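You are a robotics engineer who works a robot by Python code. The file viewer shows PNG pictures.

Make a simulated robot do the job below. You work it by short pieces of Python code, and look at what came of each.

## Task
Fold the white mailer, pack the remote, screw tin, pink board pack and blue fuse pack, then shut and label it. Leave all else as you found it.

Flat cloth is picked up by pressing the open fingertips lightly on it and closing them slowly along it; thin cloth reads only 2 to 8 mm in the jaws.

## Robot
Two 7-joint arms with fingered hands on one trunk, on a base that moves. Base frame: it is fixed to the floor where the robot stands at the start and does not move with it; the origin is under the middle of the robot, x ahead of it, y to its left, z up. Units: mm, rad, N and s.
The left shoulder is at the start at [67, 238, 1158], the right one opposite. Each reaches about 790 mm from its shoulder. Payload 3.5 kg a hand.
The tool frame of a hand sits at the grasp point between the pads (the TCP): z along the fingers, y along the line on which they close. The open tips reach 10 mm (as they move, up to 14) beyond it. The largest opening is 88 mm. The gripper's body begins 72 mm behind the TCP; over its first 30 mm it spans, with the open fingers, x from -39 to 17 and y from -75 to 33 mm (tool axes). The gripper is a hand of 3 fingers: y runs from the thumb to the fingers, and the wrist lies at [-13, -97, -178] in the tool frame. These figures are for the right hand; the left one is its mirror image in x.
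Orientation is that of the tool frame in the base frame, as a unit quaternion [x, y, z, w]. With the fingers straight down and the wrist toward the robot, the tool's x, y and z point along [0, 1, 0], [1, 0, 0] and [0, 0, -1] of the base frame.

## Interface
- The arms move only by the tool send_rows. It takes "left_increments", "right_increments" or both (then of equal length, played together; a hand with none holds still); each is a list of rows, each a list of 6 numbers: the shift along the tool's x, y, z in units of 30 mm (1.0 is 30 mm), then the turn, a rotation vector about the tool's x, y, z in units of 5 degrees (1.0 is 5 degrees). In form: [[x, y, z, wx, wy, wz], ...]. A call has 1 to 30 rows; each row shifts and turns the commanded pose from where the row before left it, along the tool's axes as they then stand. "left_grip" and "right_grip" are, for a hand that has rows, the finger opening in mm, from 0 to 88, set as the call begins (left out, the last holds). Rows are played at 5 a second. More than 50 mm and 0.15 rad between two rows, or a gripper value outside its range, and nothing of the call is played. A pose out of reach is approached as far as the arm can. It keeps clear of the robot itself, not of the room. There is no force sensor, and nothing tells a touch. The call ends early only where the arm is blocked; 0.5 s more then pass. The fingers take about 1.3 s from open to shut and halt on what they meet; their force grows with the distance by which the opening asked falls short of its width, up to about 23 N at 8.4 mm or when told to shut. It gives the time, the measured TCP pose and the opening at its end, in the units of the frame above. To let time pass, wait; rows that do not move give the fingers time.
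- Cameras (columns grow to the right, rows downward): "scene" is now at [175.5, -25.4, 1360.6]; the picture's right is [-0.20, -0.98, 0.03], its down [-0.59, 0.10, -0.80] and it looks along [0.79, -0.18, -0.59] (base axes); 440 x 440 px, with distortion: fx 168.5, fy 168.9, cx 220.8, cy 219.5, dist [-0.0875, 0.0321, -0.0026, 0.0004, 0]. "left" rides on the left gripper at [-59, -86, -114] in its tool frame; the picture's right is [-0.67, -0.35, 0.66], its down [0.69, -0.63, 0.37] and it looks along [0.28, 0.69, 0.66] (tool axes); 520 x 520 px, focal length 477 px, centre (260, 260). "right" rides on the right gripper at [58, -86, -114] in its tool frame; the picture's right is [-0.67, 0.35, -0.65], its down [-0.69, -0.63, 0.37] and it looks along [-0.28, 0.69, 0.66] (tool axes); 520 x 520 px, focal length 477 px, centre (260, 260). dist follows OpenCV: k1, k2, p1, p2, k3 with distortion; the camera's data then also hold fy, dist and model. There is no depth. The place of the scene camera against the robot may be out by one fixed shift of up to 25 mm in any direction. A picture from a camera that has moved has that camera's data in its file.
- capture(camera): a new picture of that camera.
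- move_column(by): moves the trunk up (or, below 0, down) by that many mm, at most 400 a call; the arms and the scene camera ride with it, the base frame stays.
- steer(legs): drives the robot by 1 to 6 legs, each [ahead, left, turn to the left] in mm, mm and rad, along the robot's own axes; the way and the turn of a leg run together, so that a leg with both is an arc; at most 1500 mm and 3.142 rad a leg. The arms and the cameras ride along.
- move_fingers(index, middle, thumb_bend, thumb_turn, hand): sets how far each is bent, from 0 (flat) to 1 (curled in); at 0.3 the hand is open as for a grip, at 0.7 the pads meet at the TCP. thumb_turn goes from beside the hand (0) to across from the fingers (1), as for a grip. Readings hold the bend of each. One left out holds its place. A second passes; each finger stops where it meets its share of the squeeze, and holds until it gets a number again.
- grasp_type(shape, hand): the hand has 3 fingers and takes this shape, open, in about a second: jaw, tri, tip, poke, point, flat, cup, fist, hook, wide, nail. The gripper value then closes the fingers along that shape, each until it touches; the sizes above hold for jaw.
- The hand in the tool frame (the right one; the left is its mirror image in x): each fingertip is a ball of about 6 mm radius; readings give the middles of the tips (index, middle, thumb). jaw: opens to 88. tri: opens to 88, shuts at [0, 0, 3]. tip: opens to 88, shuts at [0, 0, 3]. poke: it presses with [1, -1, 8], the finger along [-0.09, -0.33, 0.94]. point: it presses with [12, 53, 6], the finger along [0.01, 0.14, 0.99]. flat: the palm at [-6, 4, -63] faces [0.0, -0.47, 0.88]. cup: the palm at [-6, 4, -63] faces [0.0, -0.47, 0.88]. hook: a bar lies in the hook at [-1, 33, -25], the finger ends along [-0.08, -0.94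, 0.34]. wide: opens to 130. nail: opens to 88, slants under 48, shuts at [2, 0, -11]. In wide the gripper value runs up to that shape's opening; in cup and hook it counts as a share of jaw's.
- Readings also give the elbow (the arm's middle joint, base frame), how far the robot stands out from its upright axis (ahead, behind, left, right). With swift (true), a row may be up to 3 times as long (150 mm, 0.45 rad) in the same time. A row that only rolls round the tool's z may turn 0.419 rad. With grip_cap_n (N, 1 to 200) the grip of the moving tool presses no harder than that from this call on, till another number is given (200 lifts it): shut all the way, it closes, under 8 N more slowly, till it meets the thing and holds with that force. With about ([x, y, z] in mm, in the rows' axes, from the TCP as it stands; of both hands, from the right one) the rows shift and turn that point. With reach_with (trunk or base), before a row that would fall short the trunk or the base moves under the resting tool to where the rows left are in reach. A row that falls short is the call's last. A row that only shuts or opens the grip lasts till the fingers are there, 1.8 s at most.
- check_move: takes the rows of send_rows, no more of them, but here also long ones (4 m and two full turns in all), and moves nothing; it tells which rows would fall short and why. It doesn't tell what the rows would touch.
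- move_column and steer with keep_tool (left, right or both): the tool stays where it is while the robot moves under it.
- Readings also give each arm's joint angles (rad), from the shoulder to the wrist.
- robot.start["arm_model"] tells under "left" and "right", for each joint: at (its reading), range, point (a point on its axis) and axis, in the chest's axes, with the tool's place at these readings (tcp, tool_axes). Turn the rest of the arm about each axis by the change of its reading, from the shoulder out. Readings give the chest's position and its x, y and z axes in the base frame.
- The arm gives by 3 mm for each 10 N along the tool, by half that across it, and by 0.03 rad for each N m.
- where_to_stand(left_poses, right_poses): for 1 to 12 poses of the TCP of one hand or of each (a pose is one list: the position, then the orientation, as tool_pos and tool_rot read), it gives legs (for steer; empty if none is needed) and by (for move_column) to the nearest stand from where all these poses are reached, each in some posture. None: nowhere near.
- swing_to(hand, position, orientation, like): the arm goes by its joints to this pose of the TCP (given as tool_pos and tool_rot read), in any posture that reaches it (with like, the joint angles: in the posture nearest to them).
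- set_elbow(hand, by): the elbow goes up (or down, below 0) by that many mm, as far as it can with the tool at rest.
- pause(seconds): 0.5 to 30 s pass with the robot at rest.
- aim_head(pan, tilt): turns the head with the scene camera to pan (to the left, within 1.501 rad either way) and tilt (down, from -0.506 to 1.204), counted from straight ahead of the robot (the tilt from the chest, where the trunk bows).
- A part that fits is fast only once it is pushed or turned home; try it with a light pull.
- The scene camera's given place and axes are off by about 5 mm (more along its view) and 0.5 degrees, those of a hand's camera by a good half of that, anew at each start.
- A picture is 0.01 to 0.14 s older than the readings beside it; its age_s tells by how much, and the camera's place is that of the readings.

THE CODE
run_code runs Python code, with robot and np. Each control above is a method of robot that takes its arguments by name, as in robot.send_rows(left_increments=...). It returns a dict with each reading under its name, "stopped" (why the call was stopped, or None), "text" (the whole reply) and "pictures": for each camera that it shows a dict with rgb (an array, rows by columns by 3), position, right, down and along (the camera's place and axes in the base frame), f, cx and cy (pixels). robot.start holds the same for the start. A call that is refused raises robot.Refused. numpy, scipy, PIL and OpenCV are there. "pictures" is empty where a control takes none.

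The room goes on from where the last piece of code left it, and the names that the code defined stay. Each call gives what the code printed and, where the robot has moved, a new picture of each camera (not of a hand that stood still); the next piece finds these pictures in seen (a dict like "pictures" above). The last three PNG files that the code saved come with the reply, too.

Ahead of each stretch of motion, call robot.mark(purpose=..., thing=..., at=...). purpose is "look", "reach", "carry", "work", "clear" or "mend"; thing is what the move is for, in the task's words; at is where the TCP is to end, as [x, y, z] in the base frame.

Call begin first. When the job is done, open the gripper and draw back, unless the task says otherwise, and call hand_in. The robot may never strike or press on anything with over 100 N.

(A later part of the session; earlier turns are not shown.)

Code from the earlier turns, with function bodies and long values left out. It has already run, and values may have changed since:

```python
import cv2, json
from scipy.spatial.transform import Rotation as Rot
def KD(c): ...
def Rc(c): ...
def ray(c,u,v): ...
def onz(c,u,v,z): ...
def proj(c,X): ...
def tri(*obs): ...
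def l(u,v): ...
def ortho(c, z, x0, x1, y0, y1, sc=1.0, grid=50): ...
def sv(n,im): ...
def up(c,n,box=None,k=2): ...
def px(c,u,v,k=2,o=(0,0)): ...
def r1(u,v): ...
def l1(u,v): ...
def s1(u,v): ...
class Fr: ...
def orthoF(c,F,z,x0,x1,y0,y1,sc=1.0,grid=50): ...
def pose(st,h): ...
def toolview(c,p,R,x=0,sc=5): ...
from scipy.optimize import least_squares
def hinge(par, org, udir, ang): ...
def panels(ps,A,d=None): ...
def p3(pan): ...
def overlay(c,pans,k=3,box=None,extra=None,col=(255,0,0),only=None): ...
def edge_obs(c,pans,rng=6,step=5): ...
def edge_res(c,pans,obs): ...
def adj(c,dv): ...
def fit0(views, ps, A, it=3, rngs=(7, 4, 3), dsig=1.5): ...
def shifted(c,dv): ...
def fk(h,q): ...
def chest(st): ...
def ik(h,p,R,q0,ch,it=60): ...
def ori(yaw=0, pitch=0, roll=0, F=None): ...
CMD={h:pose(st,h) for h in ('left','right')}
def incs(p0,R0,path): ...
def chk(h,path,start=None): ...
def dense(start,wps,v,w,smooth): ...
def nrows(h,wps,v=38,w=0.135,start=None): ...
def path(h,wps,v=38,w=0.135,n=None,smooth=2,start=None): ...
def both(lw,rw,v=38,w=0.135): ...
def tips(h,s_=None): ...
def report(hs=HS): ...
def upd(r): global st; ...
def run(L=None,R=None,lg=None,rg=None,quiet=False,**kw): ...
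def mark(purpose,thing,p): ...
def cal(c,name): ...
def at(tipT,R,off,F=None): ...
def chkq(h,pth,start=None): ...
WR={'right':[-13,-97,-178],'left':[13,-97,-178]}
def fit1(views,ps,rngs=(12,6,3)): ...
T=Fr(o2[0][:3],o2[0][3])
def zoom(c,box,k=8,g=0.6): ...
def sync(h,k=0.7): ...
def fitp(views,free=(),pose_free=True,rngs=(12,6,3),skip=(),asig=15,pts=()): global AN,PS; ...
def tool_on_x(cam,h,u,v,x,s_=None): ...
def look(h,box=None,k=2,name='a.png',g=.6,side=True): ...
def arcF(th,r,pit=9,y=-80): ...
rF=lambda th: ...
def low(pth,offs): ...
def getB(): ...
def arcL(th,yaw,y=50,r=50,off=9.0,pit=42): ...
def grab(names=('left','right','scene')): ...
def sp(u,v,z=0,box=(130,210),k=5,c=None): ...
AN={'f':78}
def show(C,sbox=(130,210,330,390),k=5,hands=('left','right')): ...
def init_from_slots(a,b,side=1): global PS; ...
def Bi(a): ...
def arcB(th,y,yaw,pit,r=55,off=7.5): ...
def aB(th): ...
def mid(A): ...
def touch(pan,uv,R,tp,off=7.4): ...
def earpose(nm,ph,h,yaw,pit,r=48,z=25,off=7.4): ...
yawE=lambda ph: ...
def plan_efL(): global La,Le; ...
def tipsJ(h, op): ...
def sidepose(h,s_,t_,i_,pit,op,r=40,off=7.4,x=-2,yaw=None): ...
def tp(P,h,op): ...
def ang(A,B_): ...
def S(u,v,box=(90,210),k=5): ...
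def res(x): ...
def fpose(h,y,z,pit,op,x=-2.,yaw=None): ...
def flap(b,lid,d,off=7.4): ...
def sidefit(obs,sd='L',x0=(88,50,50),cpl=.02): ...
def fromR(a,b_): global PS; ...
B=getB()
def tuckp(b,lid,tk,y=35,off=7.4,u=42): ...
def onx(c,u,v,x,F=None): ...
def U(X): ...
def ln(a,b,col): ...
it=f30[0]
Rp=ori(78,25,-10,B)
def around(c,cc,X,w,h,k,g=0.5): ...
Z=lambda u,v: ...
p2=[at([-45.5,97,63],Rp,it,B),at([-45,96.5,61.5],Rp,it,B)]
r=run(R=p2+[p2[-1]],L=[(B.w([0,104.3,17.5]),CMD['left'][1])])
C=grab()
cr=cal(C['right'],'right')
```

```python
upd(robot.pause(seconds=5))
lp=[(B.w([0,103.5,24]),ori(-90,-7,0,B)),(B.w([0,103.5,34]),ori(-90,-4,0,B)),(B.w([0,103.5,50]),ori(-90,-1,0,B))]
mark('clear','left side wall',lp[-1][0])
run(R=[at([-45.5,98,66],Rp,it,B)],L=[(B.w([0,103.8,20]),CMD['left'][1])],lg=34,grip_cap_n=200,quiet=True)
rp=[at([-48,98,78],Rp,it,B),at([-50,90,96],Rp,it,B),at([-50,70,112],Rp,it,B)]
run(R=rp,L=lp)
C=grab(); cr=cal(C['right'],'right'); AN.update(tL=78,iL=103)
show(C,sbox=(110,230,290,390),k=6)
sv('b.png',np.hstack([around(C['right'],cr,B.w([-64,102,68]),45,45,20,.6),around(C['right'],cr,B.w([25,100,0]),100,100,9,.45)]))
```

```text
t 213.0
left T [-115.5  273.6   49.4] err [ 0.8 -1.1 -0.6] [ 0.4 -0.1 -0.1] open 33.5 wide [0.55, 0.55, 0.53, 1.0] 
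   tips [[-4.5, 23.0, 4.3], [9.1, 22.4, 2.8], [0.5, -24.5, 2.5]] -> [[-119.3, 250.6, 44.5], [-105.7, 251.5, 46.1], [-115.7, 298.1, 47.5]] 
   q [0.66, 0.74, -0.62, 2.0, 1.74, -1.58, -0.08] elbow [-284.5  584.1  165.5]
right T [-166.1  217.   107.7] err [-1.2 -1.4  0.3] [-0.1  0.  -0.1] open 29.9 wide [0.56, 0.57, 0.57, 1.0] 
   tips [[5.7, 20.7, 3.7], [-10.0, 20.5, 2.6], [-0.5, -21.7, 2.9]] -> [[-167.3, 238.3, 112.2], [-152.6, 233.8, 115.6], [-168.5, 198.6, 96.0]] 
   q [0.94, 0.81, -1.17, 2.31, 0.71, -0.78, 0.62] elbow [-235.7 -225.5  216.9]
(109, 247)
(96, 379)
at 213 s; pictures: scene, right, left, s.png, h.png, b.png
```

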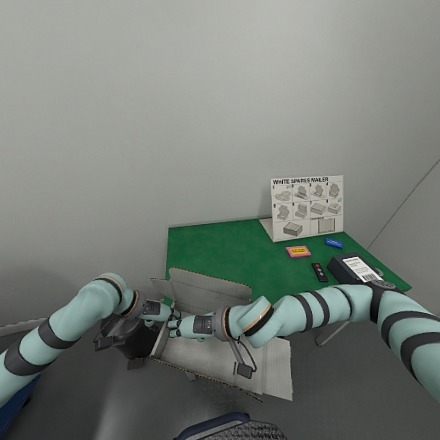

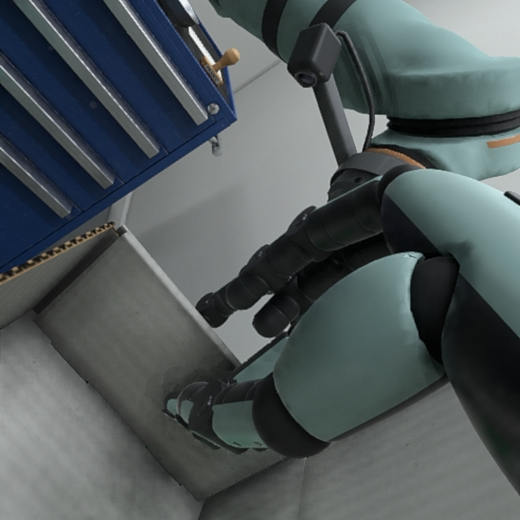

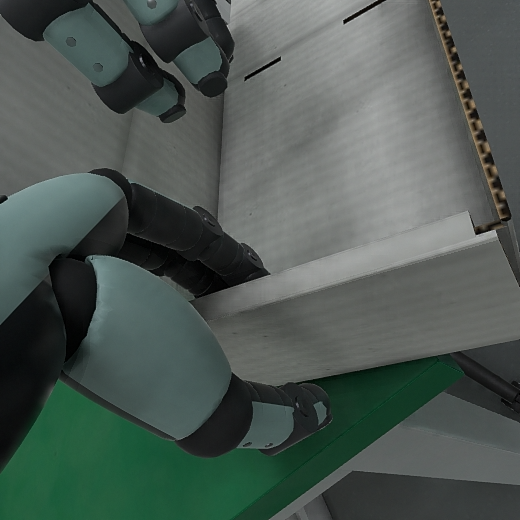

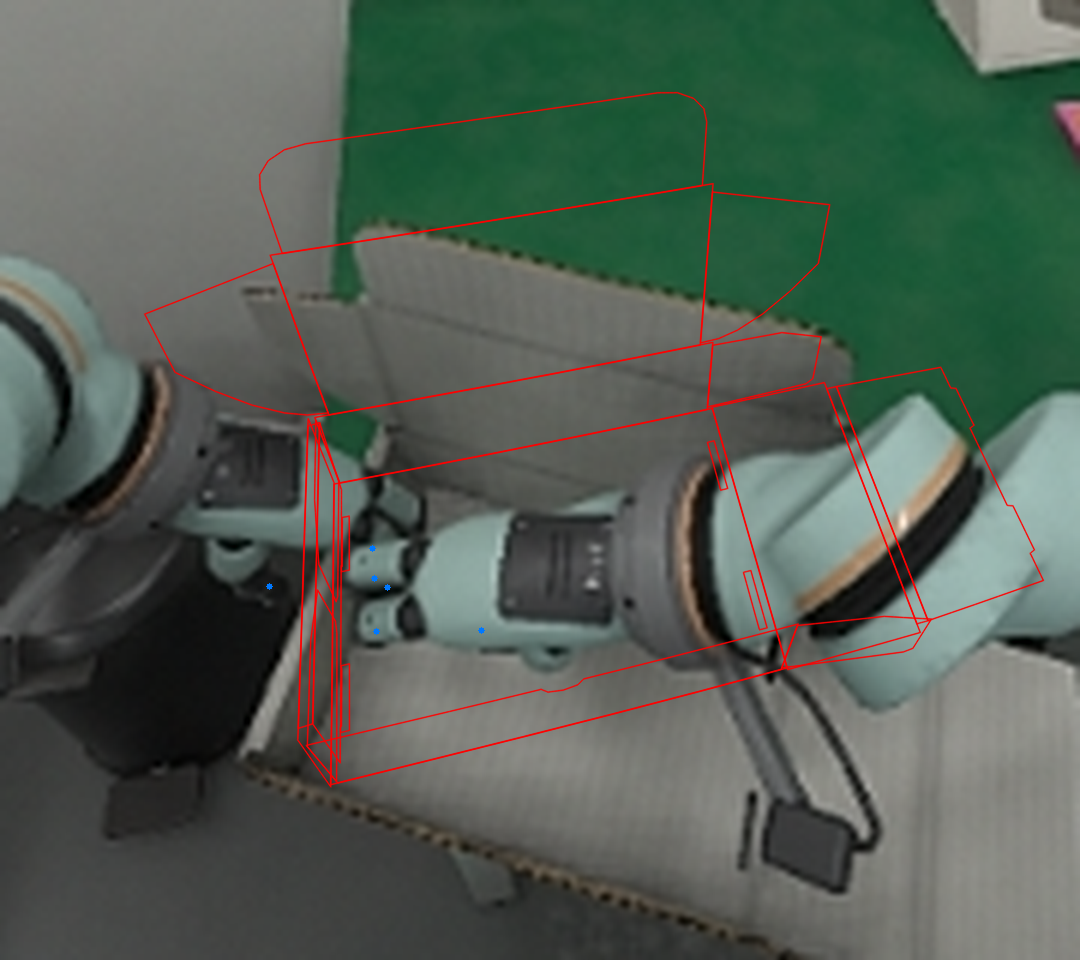

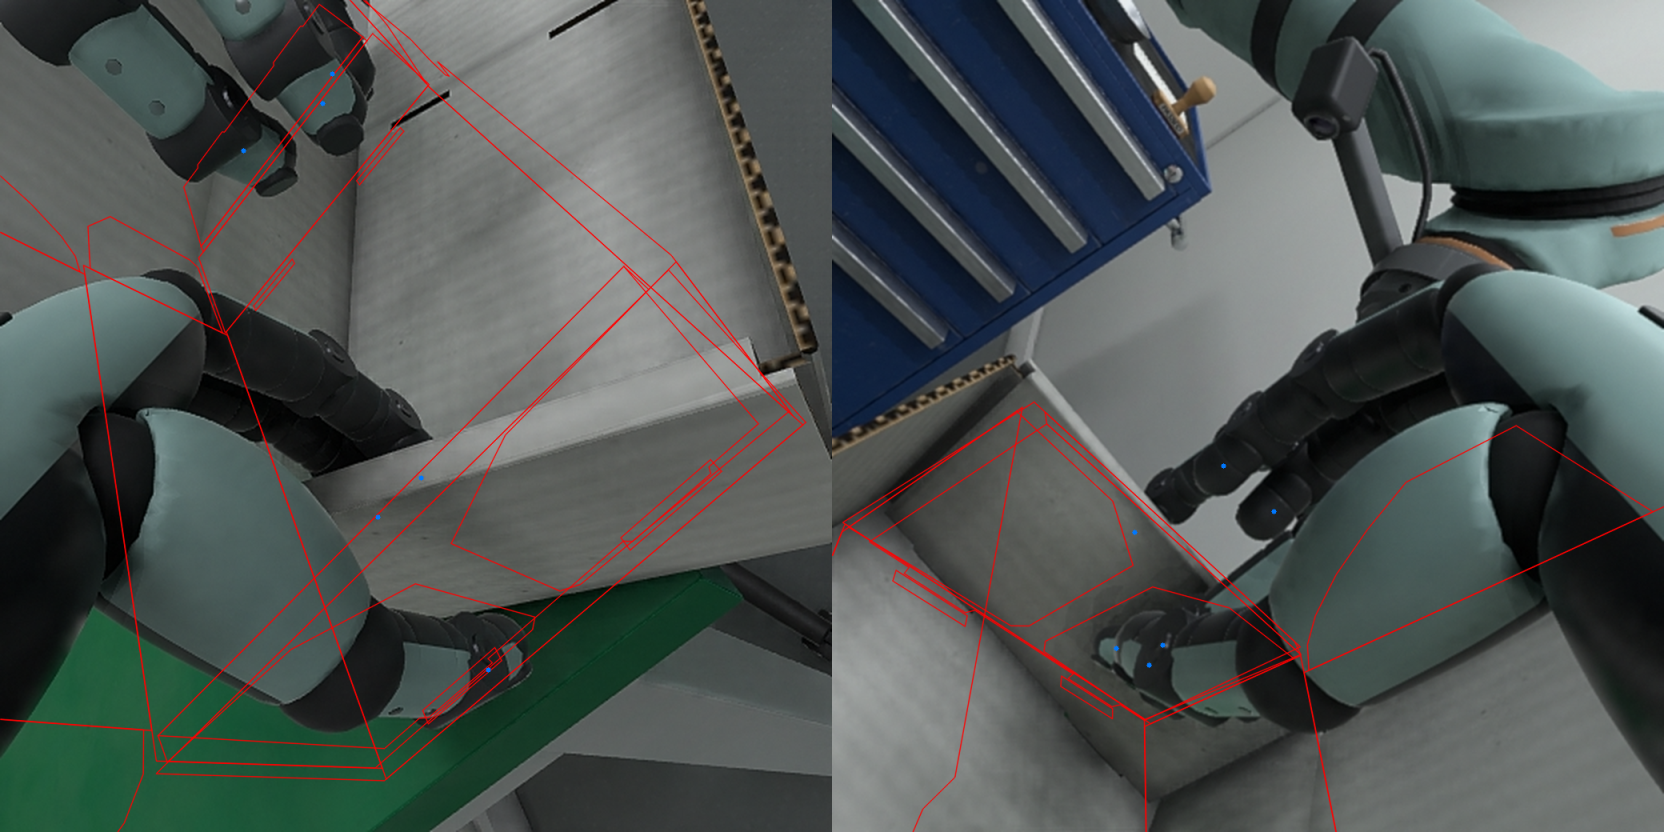

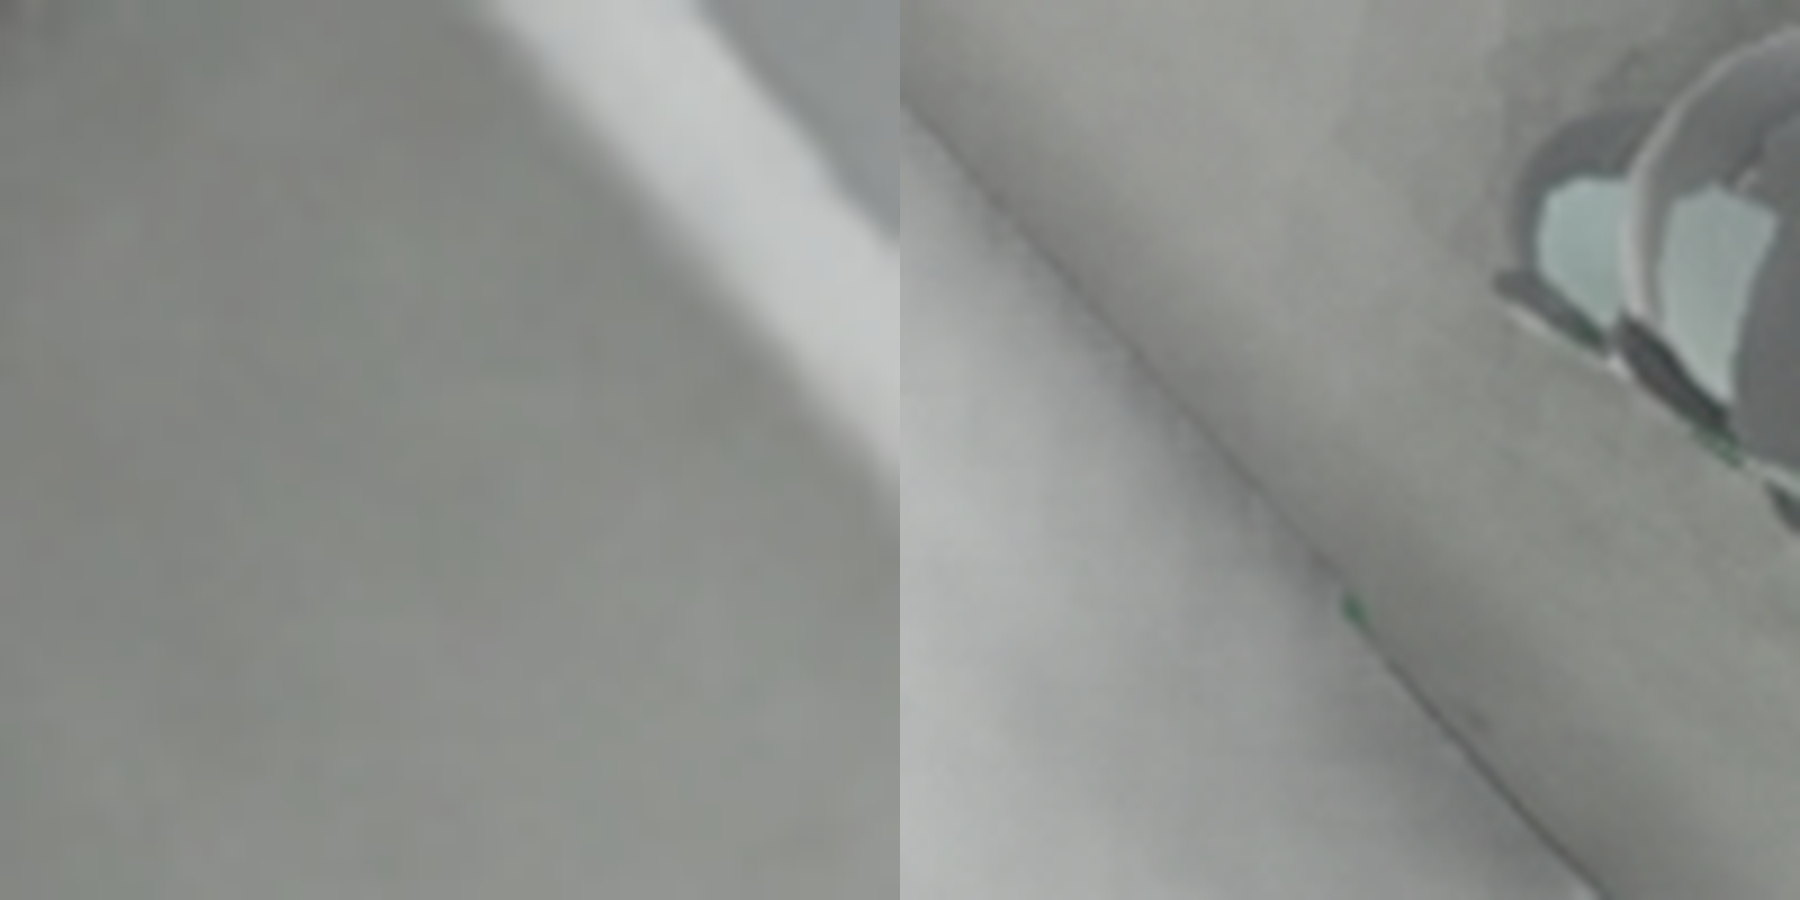

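```python
Cold=C
C=grab(); 
sv('a.png',np.hstack([zoom(Cold['scene'],(120,240,320,420),5,0.8),zoom(C['scene'],(120,240,320,420),5,0.8)]))
sv('b.png',np.hstack([cv2.resize(zoom(C[h],(0,0,520,520),2,0.7),None,fx=.9,fy=.9) for h in ('left','right')]))
r=robot.capture(camera='right'); print(r['text'])
```

```text
taken
at 213 s; pictures: a.png, b.png
```

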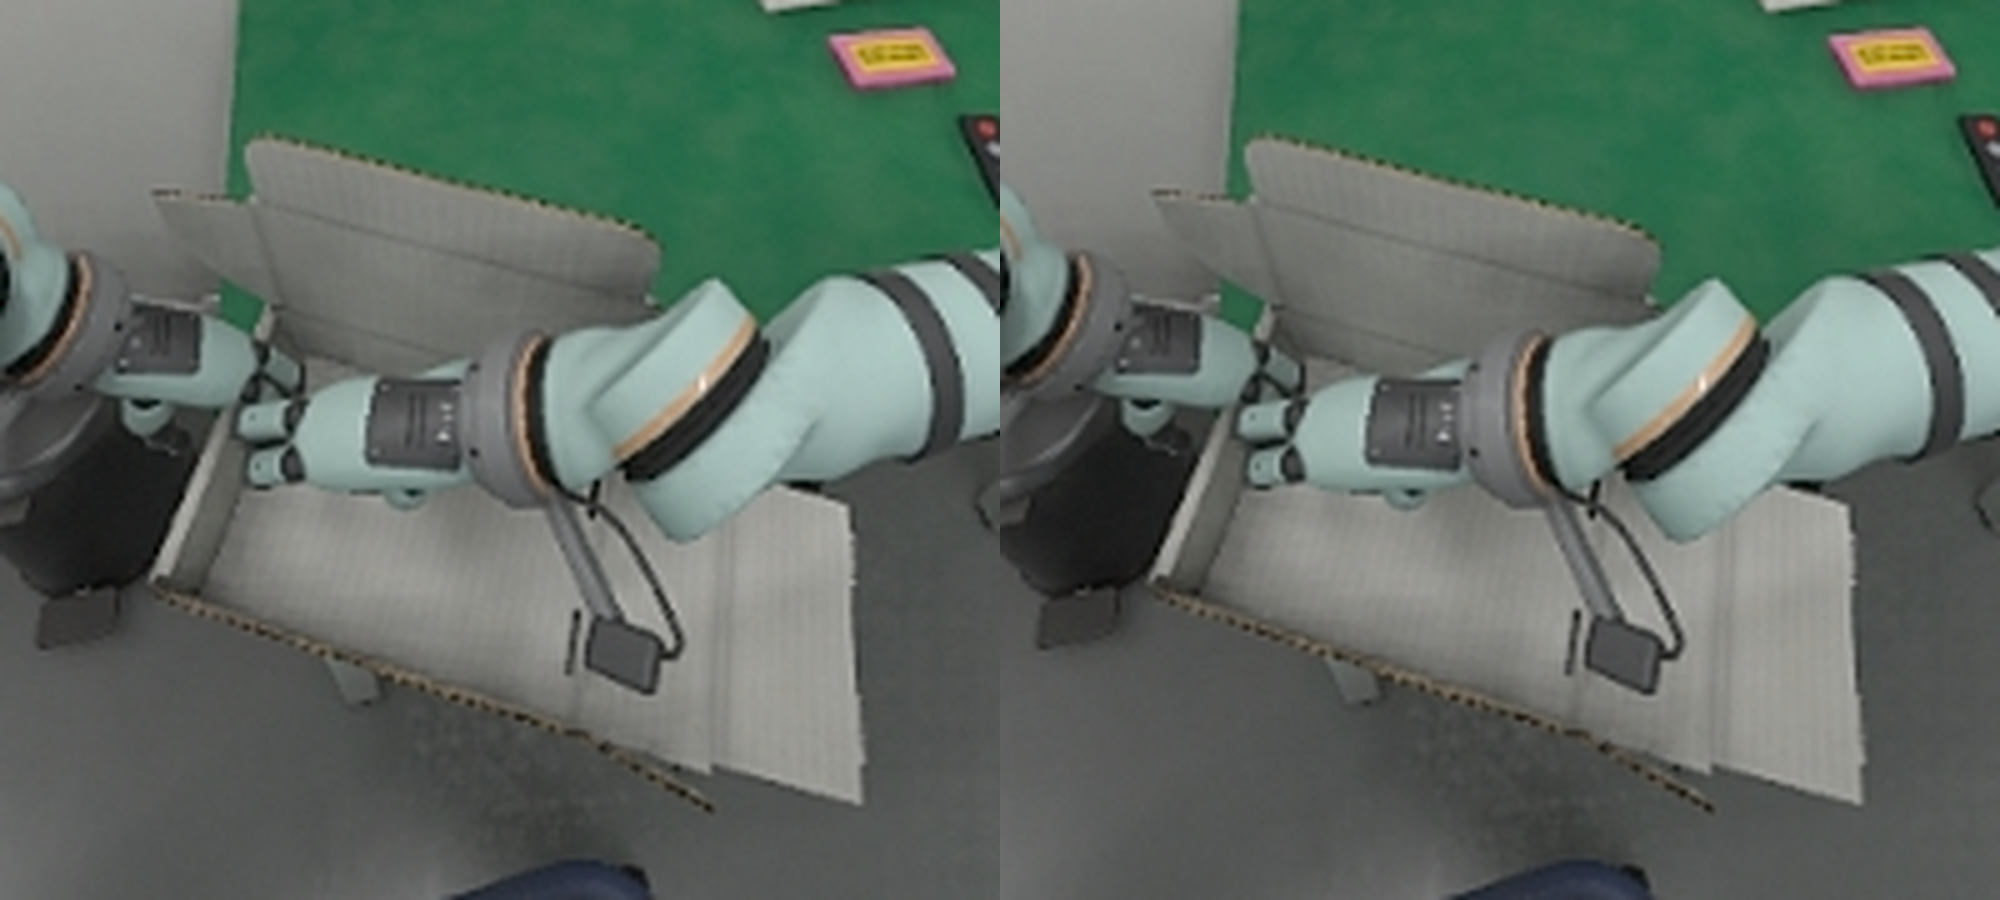

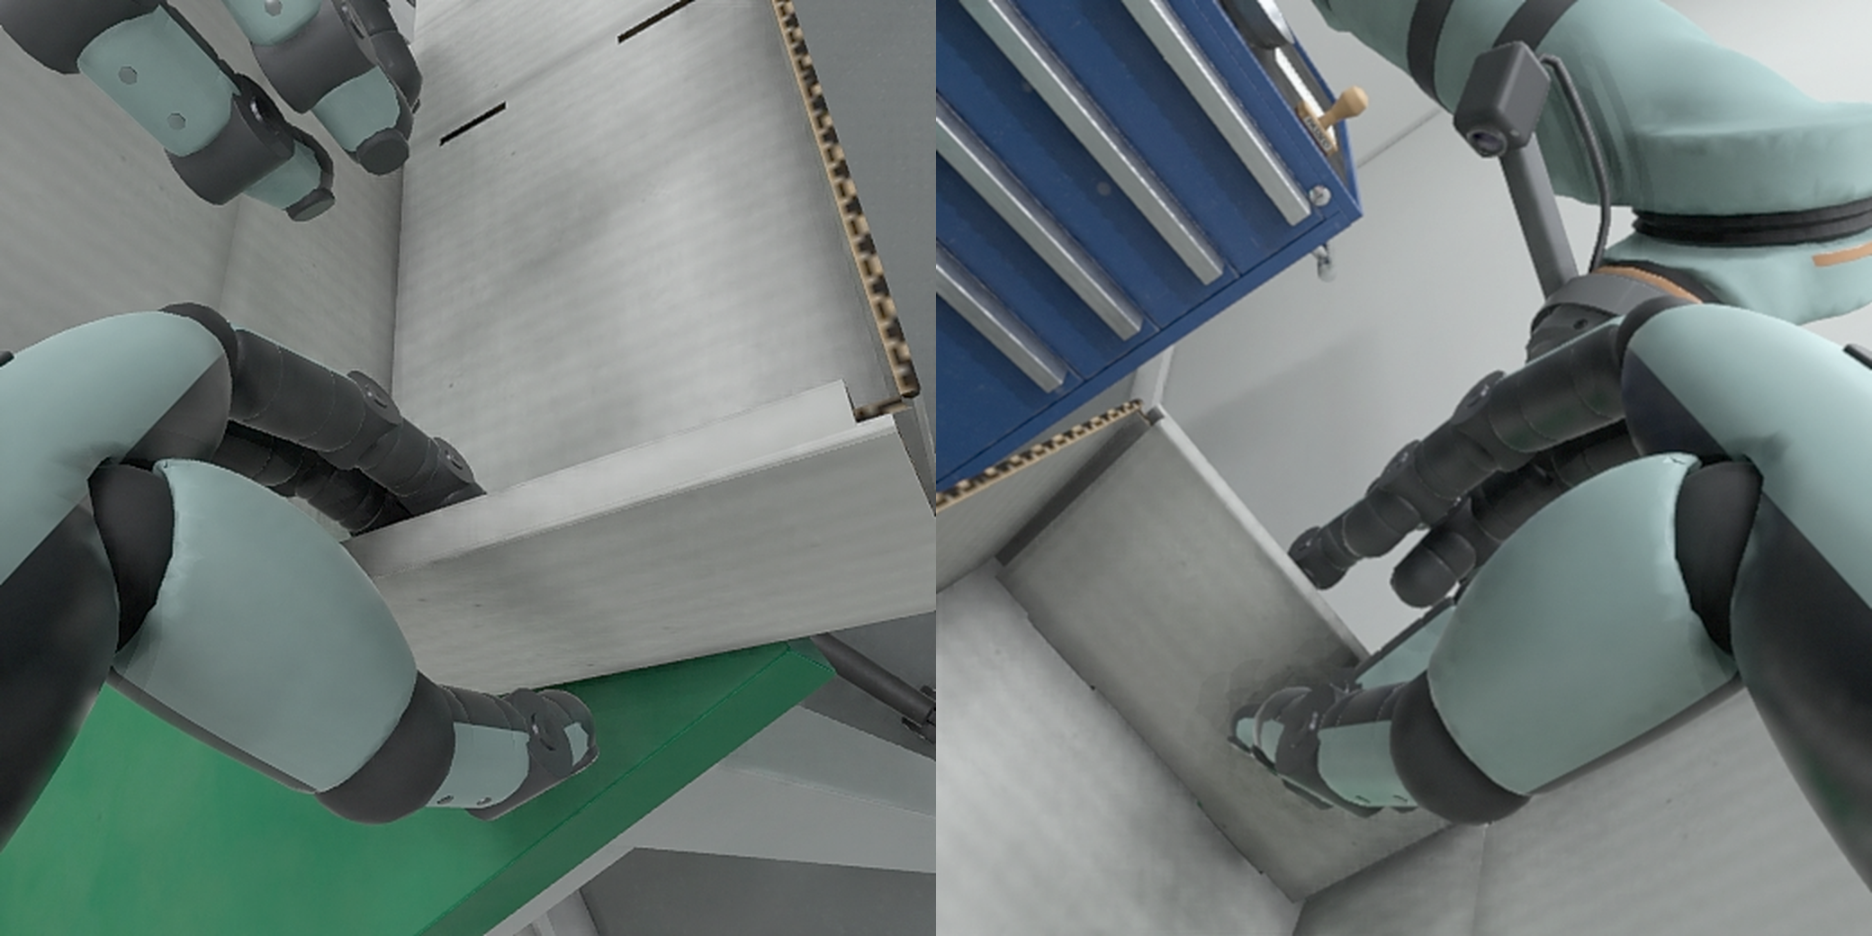

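```python
cs=cal(C['scene'],'scene'); cl=cal(C['left'],'left'); cr=cal(C['right'],'right')
Lp=lambda u,v:(np.array([u,v])+.5)/1.8-.5
Rq=lambda u,v:(np.array([u-936,v])+.5)/1.8-.5
Sq=lambda u,v:np.array([120,240])+(np.array([u,v])+.5)/5-.5
obs=[(cl,[50,-101.2,0],Lp(441,142)),(cl,[22,-101.2,0],Lp(506,106)),(cl,[-22,-101.2,0],Lp(619,39)),
(cl,[-66,100.5,70.5],Lp(843,380)),(cl,[-70,108.5,68.5],Lp(893,425)),
(cr,[-66,99.8,69.5],Rq(1160,422)),(cr,[-63,99.5,1.5],Rq(1003,578)),(cr,[-22,99.5,0],Rq(1093,688)),(cr,[22,99.5,0],Rq(1198,803)),(cr,[50,99.5,0],Rq(1262,872)),
(cs,[63,-249.8,0],Sq(850,506)),(cs,[-63,-249.8,0],Sq(862,803)),(cs,[-70,-177,0],Sq(711,773)),(cs,[-72,104,67],Sq(155,590))]
def poseRt(x): return Rot.from_euler('z',x[3]).as_matrix()@Rot.from_euler('xy',x[4:6]).as_matrix(),x[:3]
def fit6(obs,x0,w=None):
    def f(x):
        R_,t_=poseRt(x); return np.concatenate([(proj(c,t_+R_@np.array(X,float))[0]-uv)*(2.5 if c['rgb'].shape[0]==440 else 1) for c,X,uv in obs])
    s=least_squares(f,x0,x_scale=[1,1,1,.01,.01,.01],loss='soft_l1',f_scale=3); print(f(s.x).round(1).reshape(-1,2).tolist())
    print(T.l(s.x[:3]),np.degrees(s.x[3]-T.th),np.degrees(s.x[4:])); return s.x
x6=fit6(obs,np.r_[T.w([-160,180,0]),T.th-.5,0,0])
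PS=x6.copy(); AN.update(tL=80,iL=100,b=88,lid=1,f=87)
R_,t_=poseRt(x6); print('tips in box',(tips('left')-t_)@R_,(tips('right')-t_)@R_)
print('corners T',T.l(p3(panels(PS,AN)['base'])))
show(C,sbox=(120,240,320,420),k=5)
```

```text
[[-1.1, -0.1], [-1.3, -0.5], [-1.1, 0.9], [-1.8, -1.3], [-0.2, 1.5], [-2.1, -1.7], [-4.6, -1.8], [0.3, 0.6], [0.1, 0.2], [0.1, 0.6], [-2.2, -0.3], [-1.7, 1.5], [-1.6, 0.9], [-1.3, 0.2]]
[-160.   173.7   -0.2] -24.951733957938533 [ 3.1 -7.1]
tips in box [[ 10.   89.2  39. ]
 [ 22.   95.8  38.7]
 [ -6.3 134.   41.6]] [[-19.7  61.8 112.5]
 [ -4.1  64.  113.8]
 [ -6.1  24.4  96.5]]
corners T [[-266.9  105.2  -14.6]
 [-142.3   47.2    2.6]
 [ -53.2  242.2   14.2]
 [-177.8  300.2   -2.9]]
at 213 s; pictures: s.png, h.png
```

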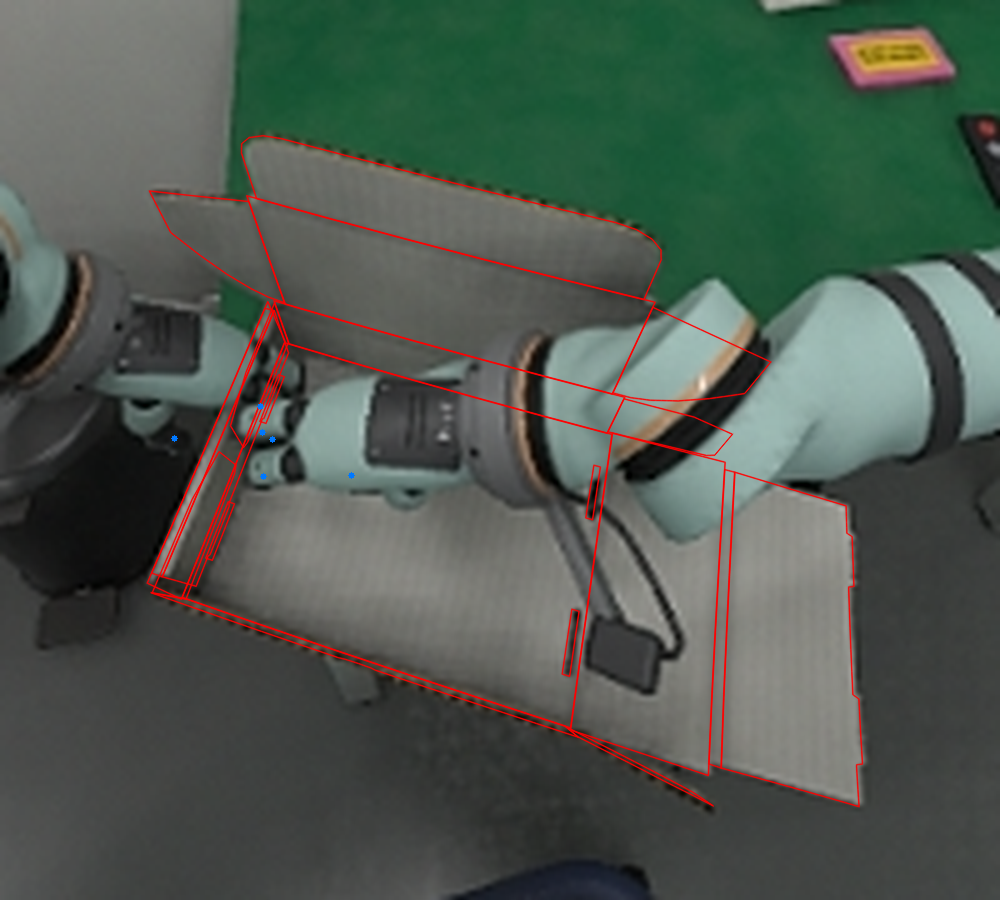

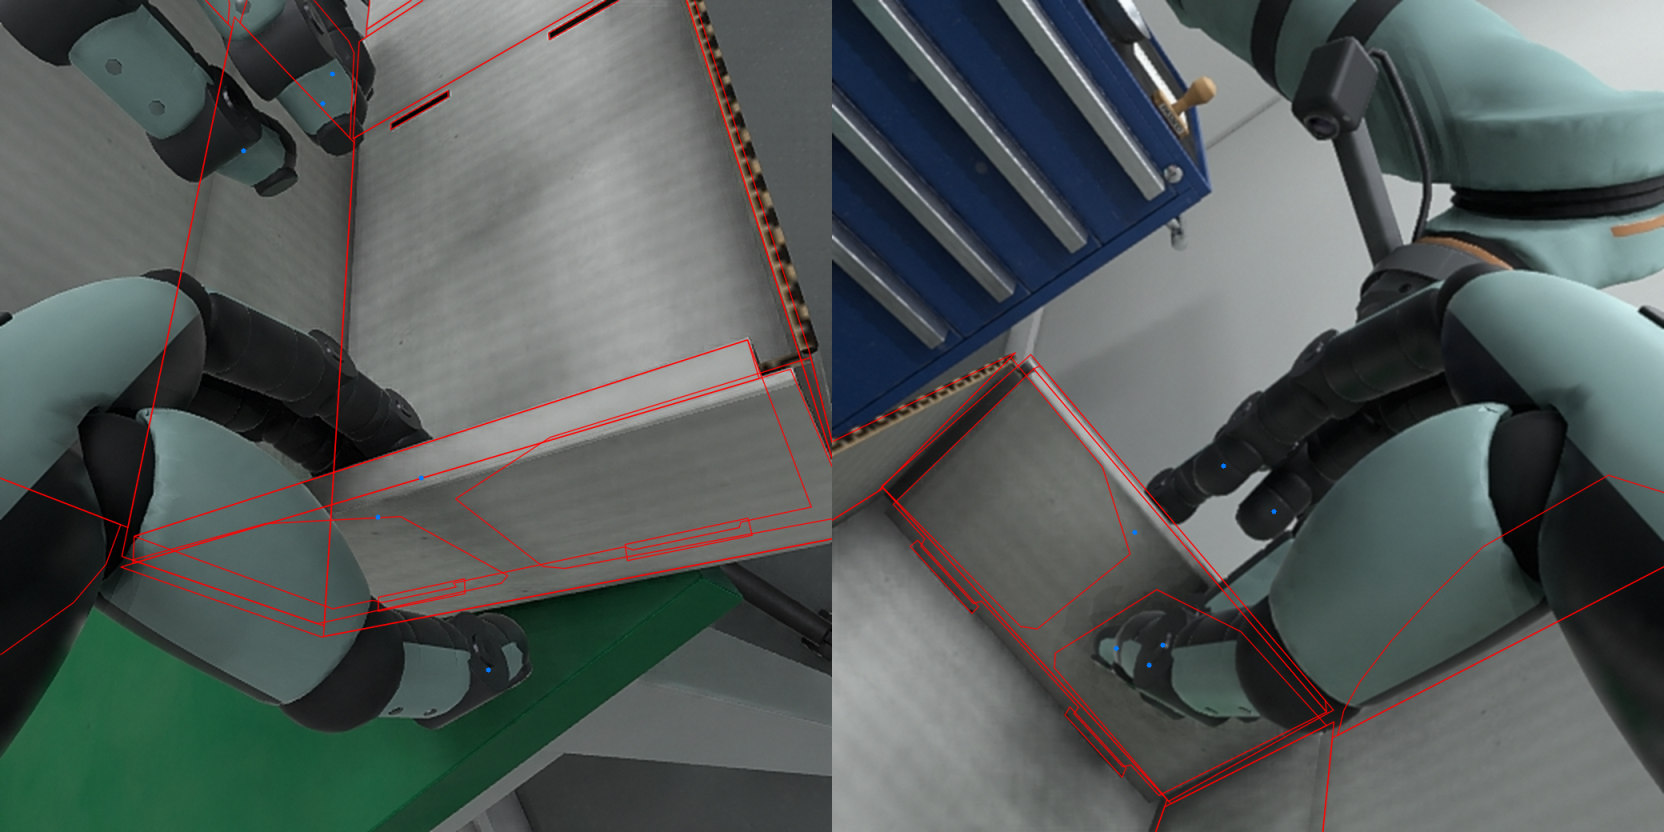

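```python
R_,t_=poseRt(x6); W=lambda p:t_+R_@np.array(p,float)
print((CMD['left'][0]-t_)@R_)
lp=[(W([8,109,41]),ori(-94,-1,0,T)),(W([10,104.5,39]),ori(-100,-1,0,T))]
print([T.l(q[0]) for q in lp],T.l(CMD['left'][0]))
mark('mend','catch the mailer by its left wall',lp[-1][0])
run(L=lp+[lp[-1]]*2,lg=0)
C=grab(); show(C,sbox=(120,240,320,420),k=5)
```

```text
[  3.3 112.6  44. ]
[array([-113.2,  269.4,   47.4]), array([-113. ,  264.5,   45.4])] [-116.3  274.7   50. ]
t 214.3
left T [-113.5  263.9   44.2] err [-0.5 -0.6 -1.2] [-0.1 -0.   0.1] open 9.0 wide [0.69, 0.66, 0.63, 1.0] 
   tips [[-4.8, 5.8, 4.5], [9.4, 10.3, 3.0], [0.3, -13.1, 3.1]] -> [[-119.2, 259.1, 39.6], [-106.0, 252.2, 41.0], [-110.9, 276.8, 41.3]] 
   q [0.73, 0.7, -0.66, 1.9, 1.87, -1.64, -0.28] elbow [-265.4  568.3  169.7]
at 214 s; pictures: scene, left, s.png, h.png
```

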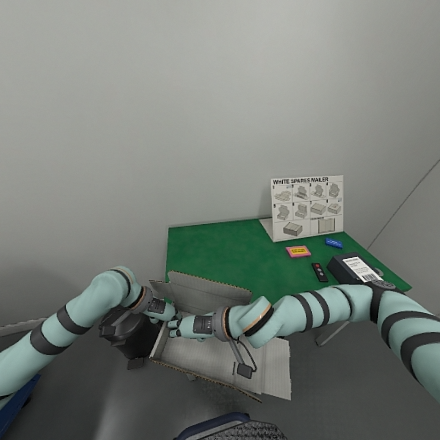

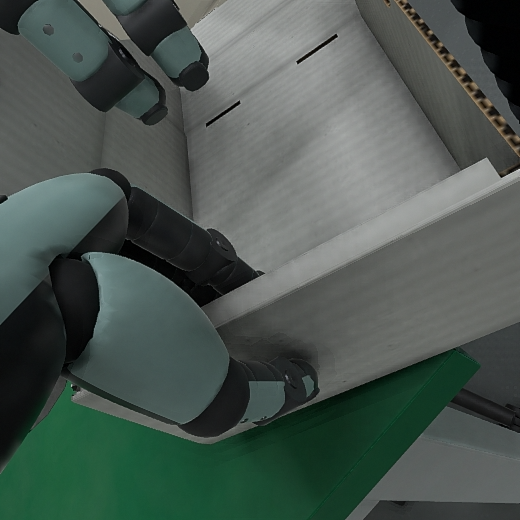

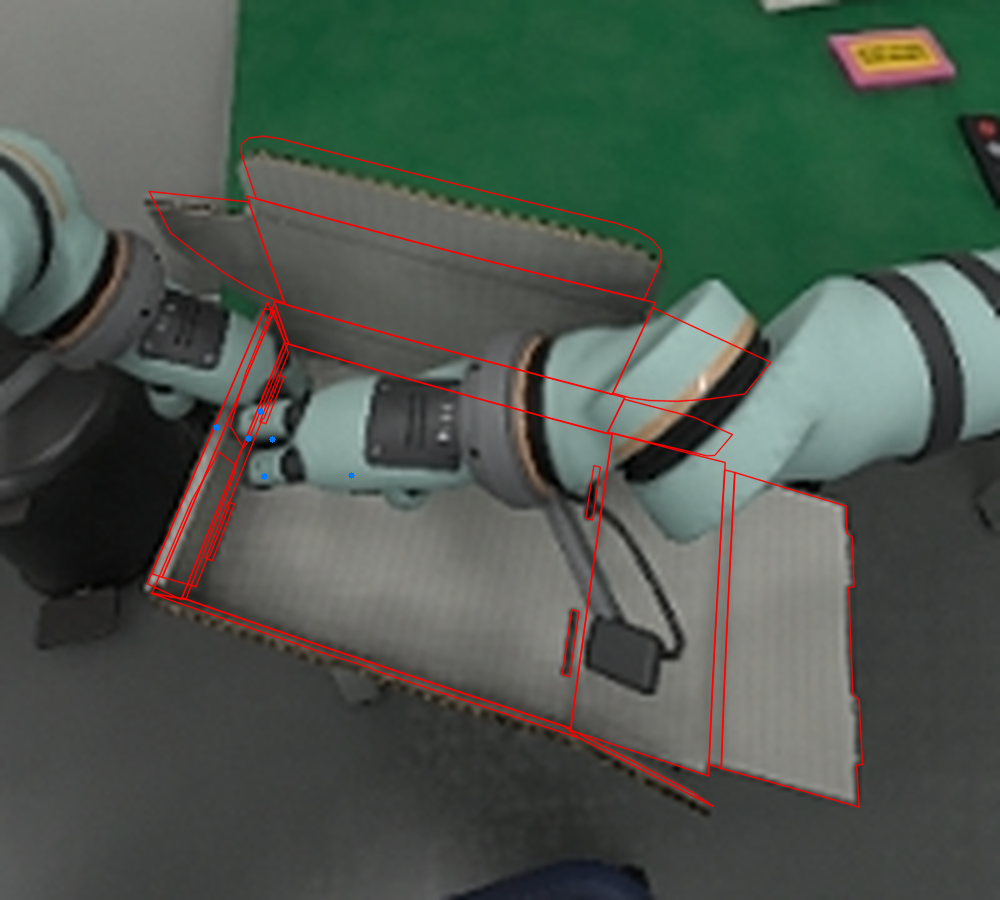

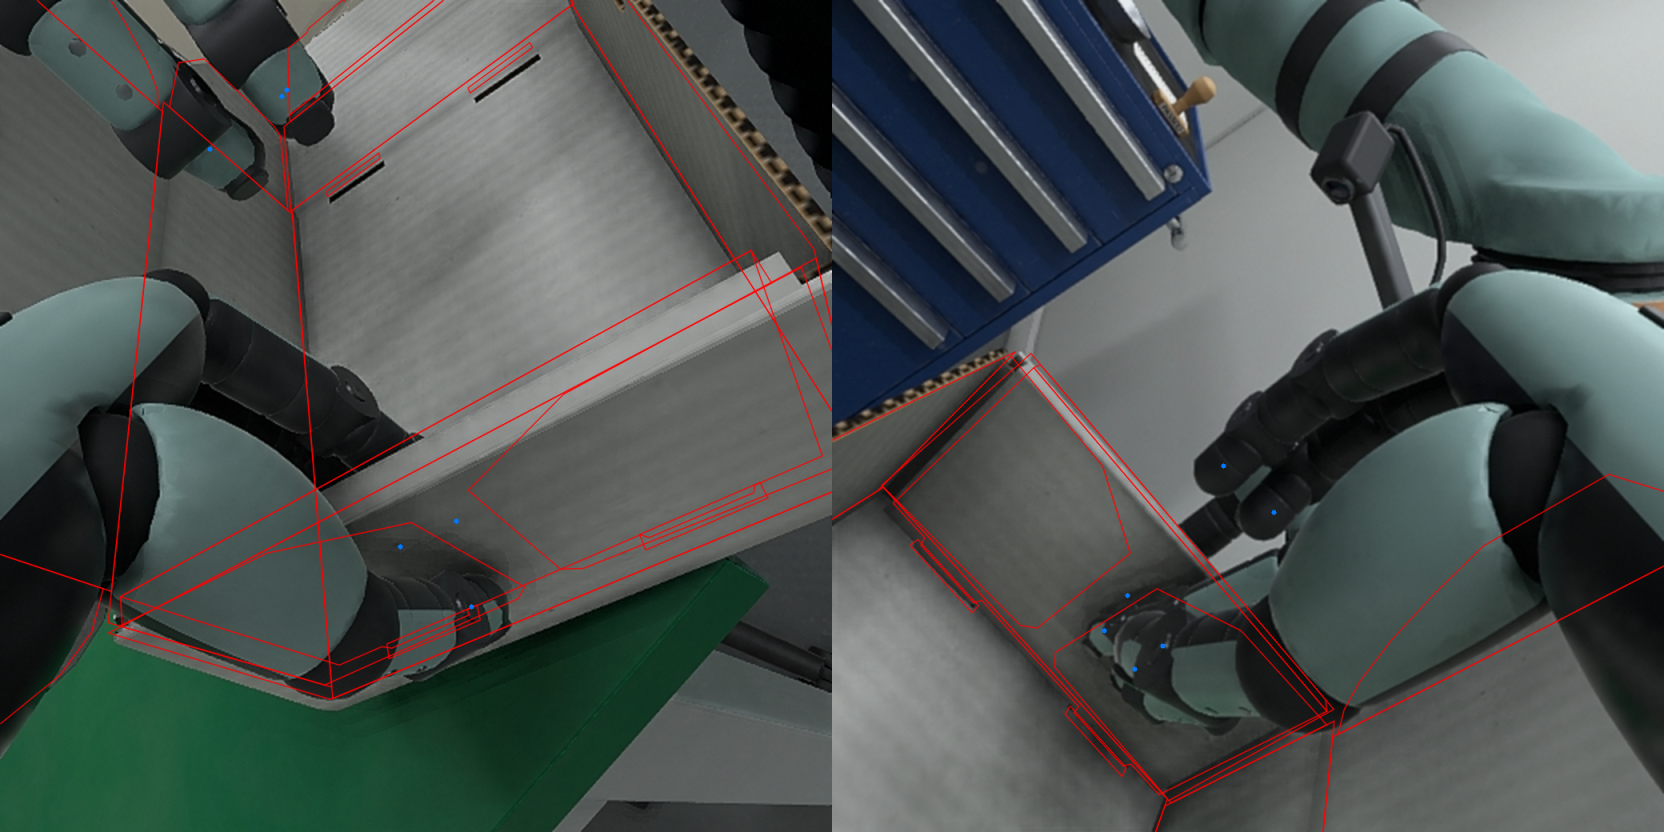

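```python
cs=cal(C['scene'],'scene'); cl=cal(C['left'],'left'); cr=cal(C['right'],'right')
h8=lambda u,v:(np.array([u,v])+.5)/1.6-.5
obs=[(cl,[50,-101.2,0],h8(330,201)),(cl,[22,-101.2,0],h8(384,163)),(cl,[-22,-101.2,0],h8(476,100)),(cl,[-50,-101.2,0],h8(540,56)),
(cl,[-66,100.5,70.5],h8(779,253)),(cl,[70,108.5,-2],h8(335,712)),
(cr,[-66,99.8,69.5],h8(1020-832,372)),(cr,[-22,99.5,0],h8(975-832,611)),(cr,[22,99.5,0],h8(1062-832,712)),
(cs,[63,-249.8,0],Sq(846,506)),(cs,[-63,-249.8,0],Sq(856,800))]
x6=fit6(obs,x6); PS=x6.copy(); R_,t_=poseRt(x6)
class F6:
    def __init__(s,x): s.R,s.o=poseRt(x)
    def w(s,p): return s.o+np.array(p,float)@s.R.T
    def l(s,p): return ((np.array(p,float)-s.o)@s.R).round(1)
F0=F6(x6); pin=F0.l(CMD['left'][0]); print(pin,F0.l(tips('left')),F0.l(tips('right')))
xf=np.r_[T.w([-95,165,0]),T.th+np.radians(-15),0,0]; F1=F6(xf)
f30,t30=tipsJ('right',30); mt=f30[1]
Rb0=ori(62,15,0,F0)
a0=at([52,-45,36],Rb0,mt,F0)
w=[at([0,20,108],ori(85,22,-6,F0),mt,F0),at([38,-38,66],Rb0,mt,F0),a0]
p1=path('right',w,smooth=1.5)
for q in p1: print(F0.l(q[0]),F0.l(q[0]+q[1]@WR['right']),F0.l(q[0]+q[1]@[58,-86,-114]))
LP=[];RP=[]
for k,kt in zip((.08,.3,.55,.8,1.),(.3,.8,1,1,1)):
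    x=x6+(xf-x6)*k; x[4:]=x6[4:]*(1-kt); x[2]=T.o[2]+(x6[2]-T.o[2])*(1-kt); Fk=F6(x)
    LP.append((Fk.w(pin),ori(-100-3*k,-1,0,T))); RP.append(at([61,-45,36],ori(62,15,0,Fk),mt,Fk))
    print(T.l(LP[-1][0]),T.l(RP[-1][0]))
print(chk('right',p1+RP)[:200]); print(chk('left',LP)[:200])
```

```text
[[0.0, -1.3], [-0.2, -0.4], [-0.7, -0.1], [-1.4, 0.5], [-2.2, 1.1], [0.3, -0.6], [-3.1, -1.4], [-3.3, -0.6], [1.8, -2.1], [-2.8, -0.3], [-3.0, 1.5]]
[-159.3  175.5   -2.4] -24.90476601826253 [ 3.8 -8.8]
[ 11.8 103.1  39.9] [[  7.6  95.3  35.2]
 [ 22.5  94.5  34.4]
 [  7.9 114.9  35.6]] [[-15.5  61.2 114.5]
 [  0.1  63.4 115.3]
 [ -2.5  23.6  98.5]]
[ -7.2  34.  108. ] [  21.2 -122.2  234.7] [-52.3 -95.3 178.8]
[ -9.2  17.7 105.6] [  -3.6 -139.7  233.9] [ -71.4 -105.   175.1]
[ -9.2   1.5 101.7] [ -24.7 -154.   231.5] [ -86.7 -112.6  170.6]
[ -2.7 -14.6  92.5] [ -32.8 -164.5  226.1] [ -91.  -117.8  165.4]
[  6.6 -30.5  80.8] [ -34.2 -172.8  219.9] [ -89.3 -121.4  160.1]
[ 16.3 -45.9  68.2] [ -33.8 -179.9  212.5] [ -85.5 -124.4  153.3]
[ 28.3 -56.9  46.3] [ -25.7 -186.6  193. ] [ -75.7 -129.3  134. ]
[ 33.8 -59.9  34.6] [ -20.3 -189.4  181.4] [ -70.3 -132.   122.4]
[-106.5  264.1   43.9] [-143.5  102.6   34.5]
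[-91.9 263.6  41.1] [-123.8  100.8   34.6]
[-78.5 263.   39.9] [-103.5   99.    34.6]
[-66.5 262.3  39.9] [-84.4  97.4  34.6]
[-56.9 261.5  39.9] [-69.2  96.1  34.6]
every row is in reach
right fingertips at the last pose, as now bent (base frame): [[764.0, 408.0, 837.0], [771.0, 395.0, 838.0], [731.0, 383.0, 827.0]]
every row is in reach
left fingertips at the last pose, as now bent (base frame): [[800.0, 545.0, 837.0], [810.0, 534.0, 838.0], [814.0, 559.0, 838.0]]
at 214 s; pictures: scene
```

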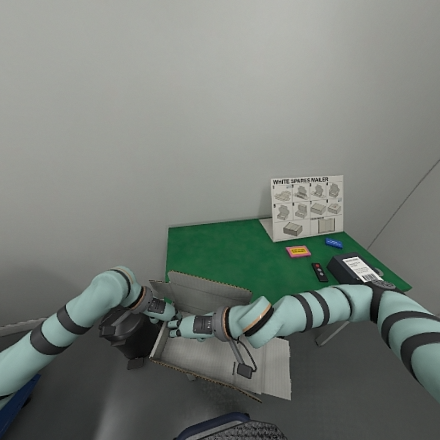

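```python
a0=at([48,-45,36],Rb0,mt,F0)
p1=path('right',[at([0,20,108],ori(85,22,-6,F0),mt,F0),at([35,-38,66],Rb0,mt,F0),a0],smooth=1.5)
RP=[(q[0]-4*F1.R[:,0],q[1]) for q in RP]
mark('mend','slide the mailer back onto the table',RP[-1][0])
run(R=p1+RP,L=[CMD['left']]*len(p1)+LP)
PS=xf[:4].copy(); B=getB()
C=grab(); show(C,sbox=(120,210,320,390),k=5)
```

```text
t 218.1
left T [-56.  260.4  38.1] err [ 1.  -1.1 -1.8] [-0.1  0.4 -0.1] open 3.2 wide [0.7, 0.7, 0.64, 1.0] 
   tips [[-4.1, 3.7, 3.2], [8.3, 6.0, 3.3], [-0.7, -11.3, 1.9]] -> [[-60.8, 257.8, 34.9], [-49.3, 252.7, 34.7], [-54.1, 271.6, 36.4]] 
   q [0.84, 0.61, -0.65, 1.61, 1.96, -1.71, -0.44] elbow [-236.2  537.9  177.1]
right T [-73.6  96.5  34.4] err [-0.6 -0.6 -0.1] [-0.2 -0.  -0.3] open 30.6 wide [0.56, 0.57, 0.56, 1.0] 
   tips [[5.7, 20.7, 3.7], [-10.5, 21.4, 2.3], [-0.5, -21.7, 2.9]] -> [[-63.4, 115.7, 36.1], [-51.4, 104.8, 37.7], [-87.1, 81.4, 26.0]] 
   q [0.73, 0.96, -1.0, 2.12, 0.74, -0.85, 0.83] elbow [-287.3 -270.2  207.4]
at 218 s; pictures: scene, right, left, s.png, h.png
```

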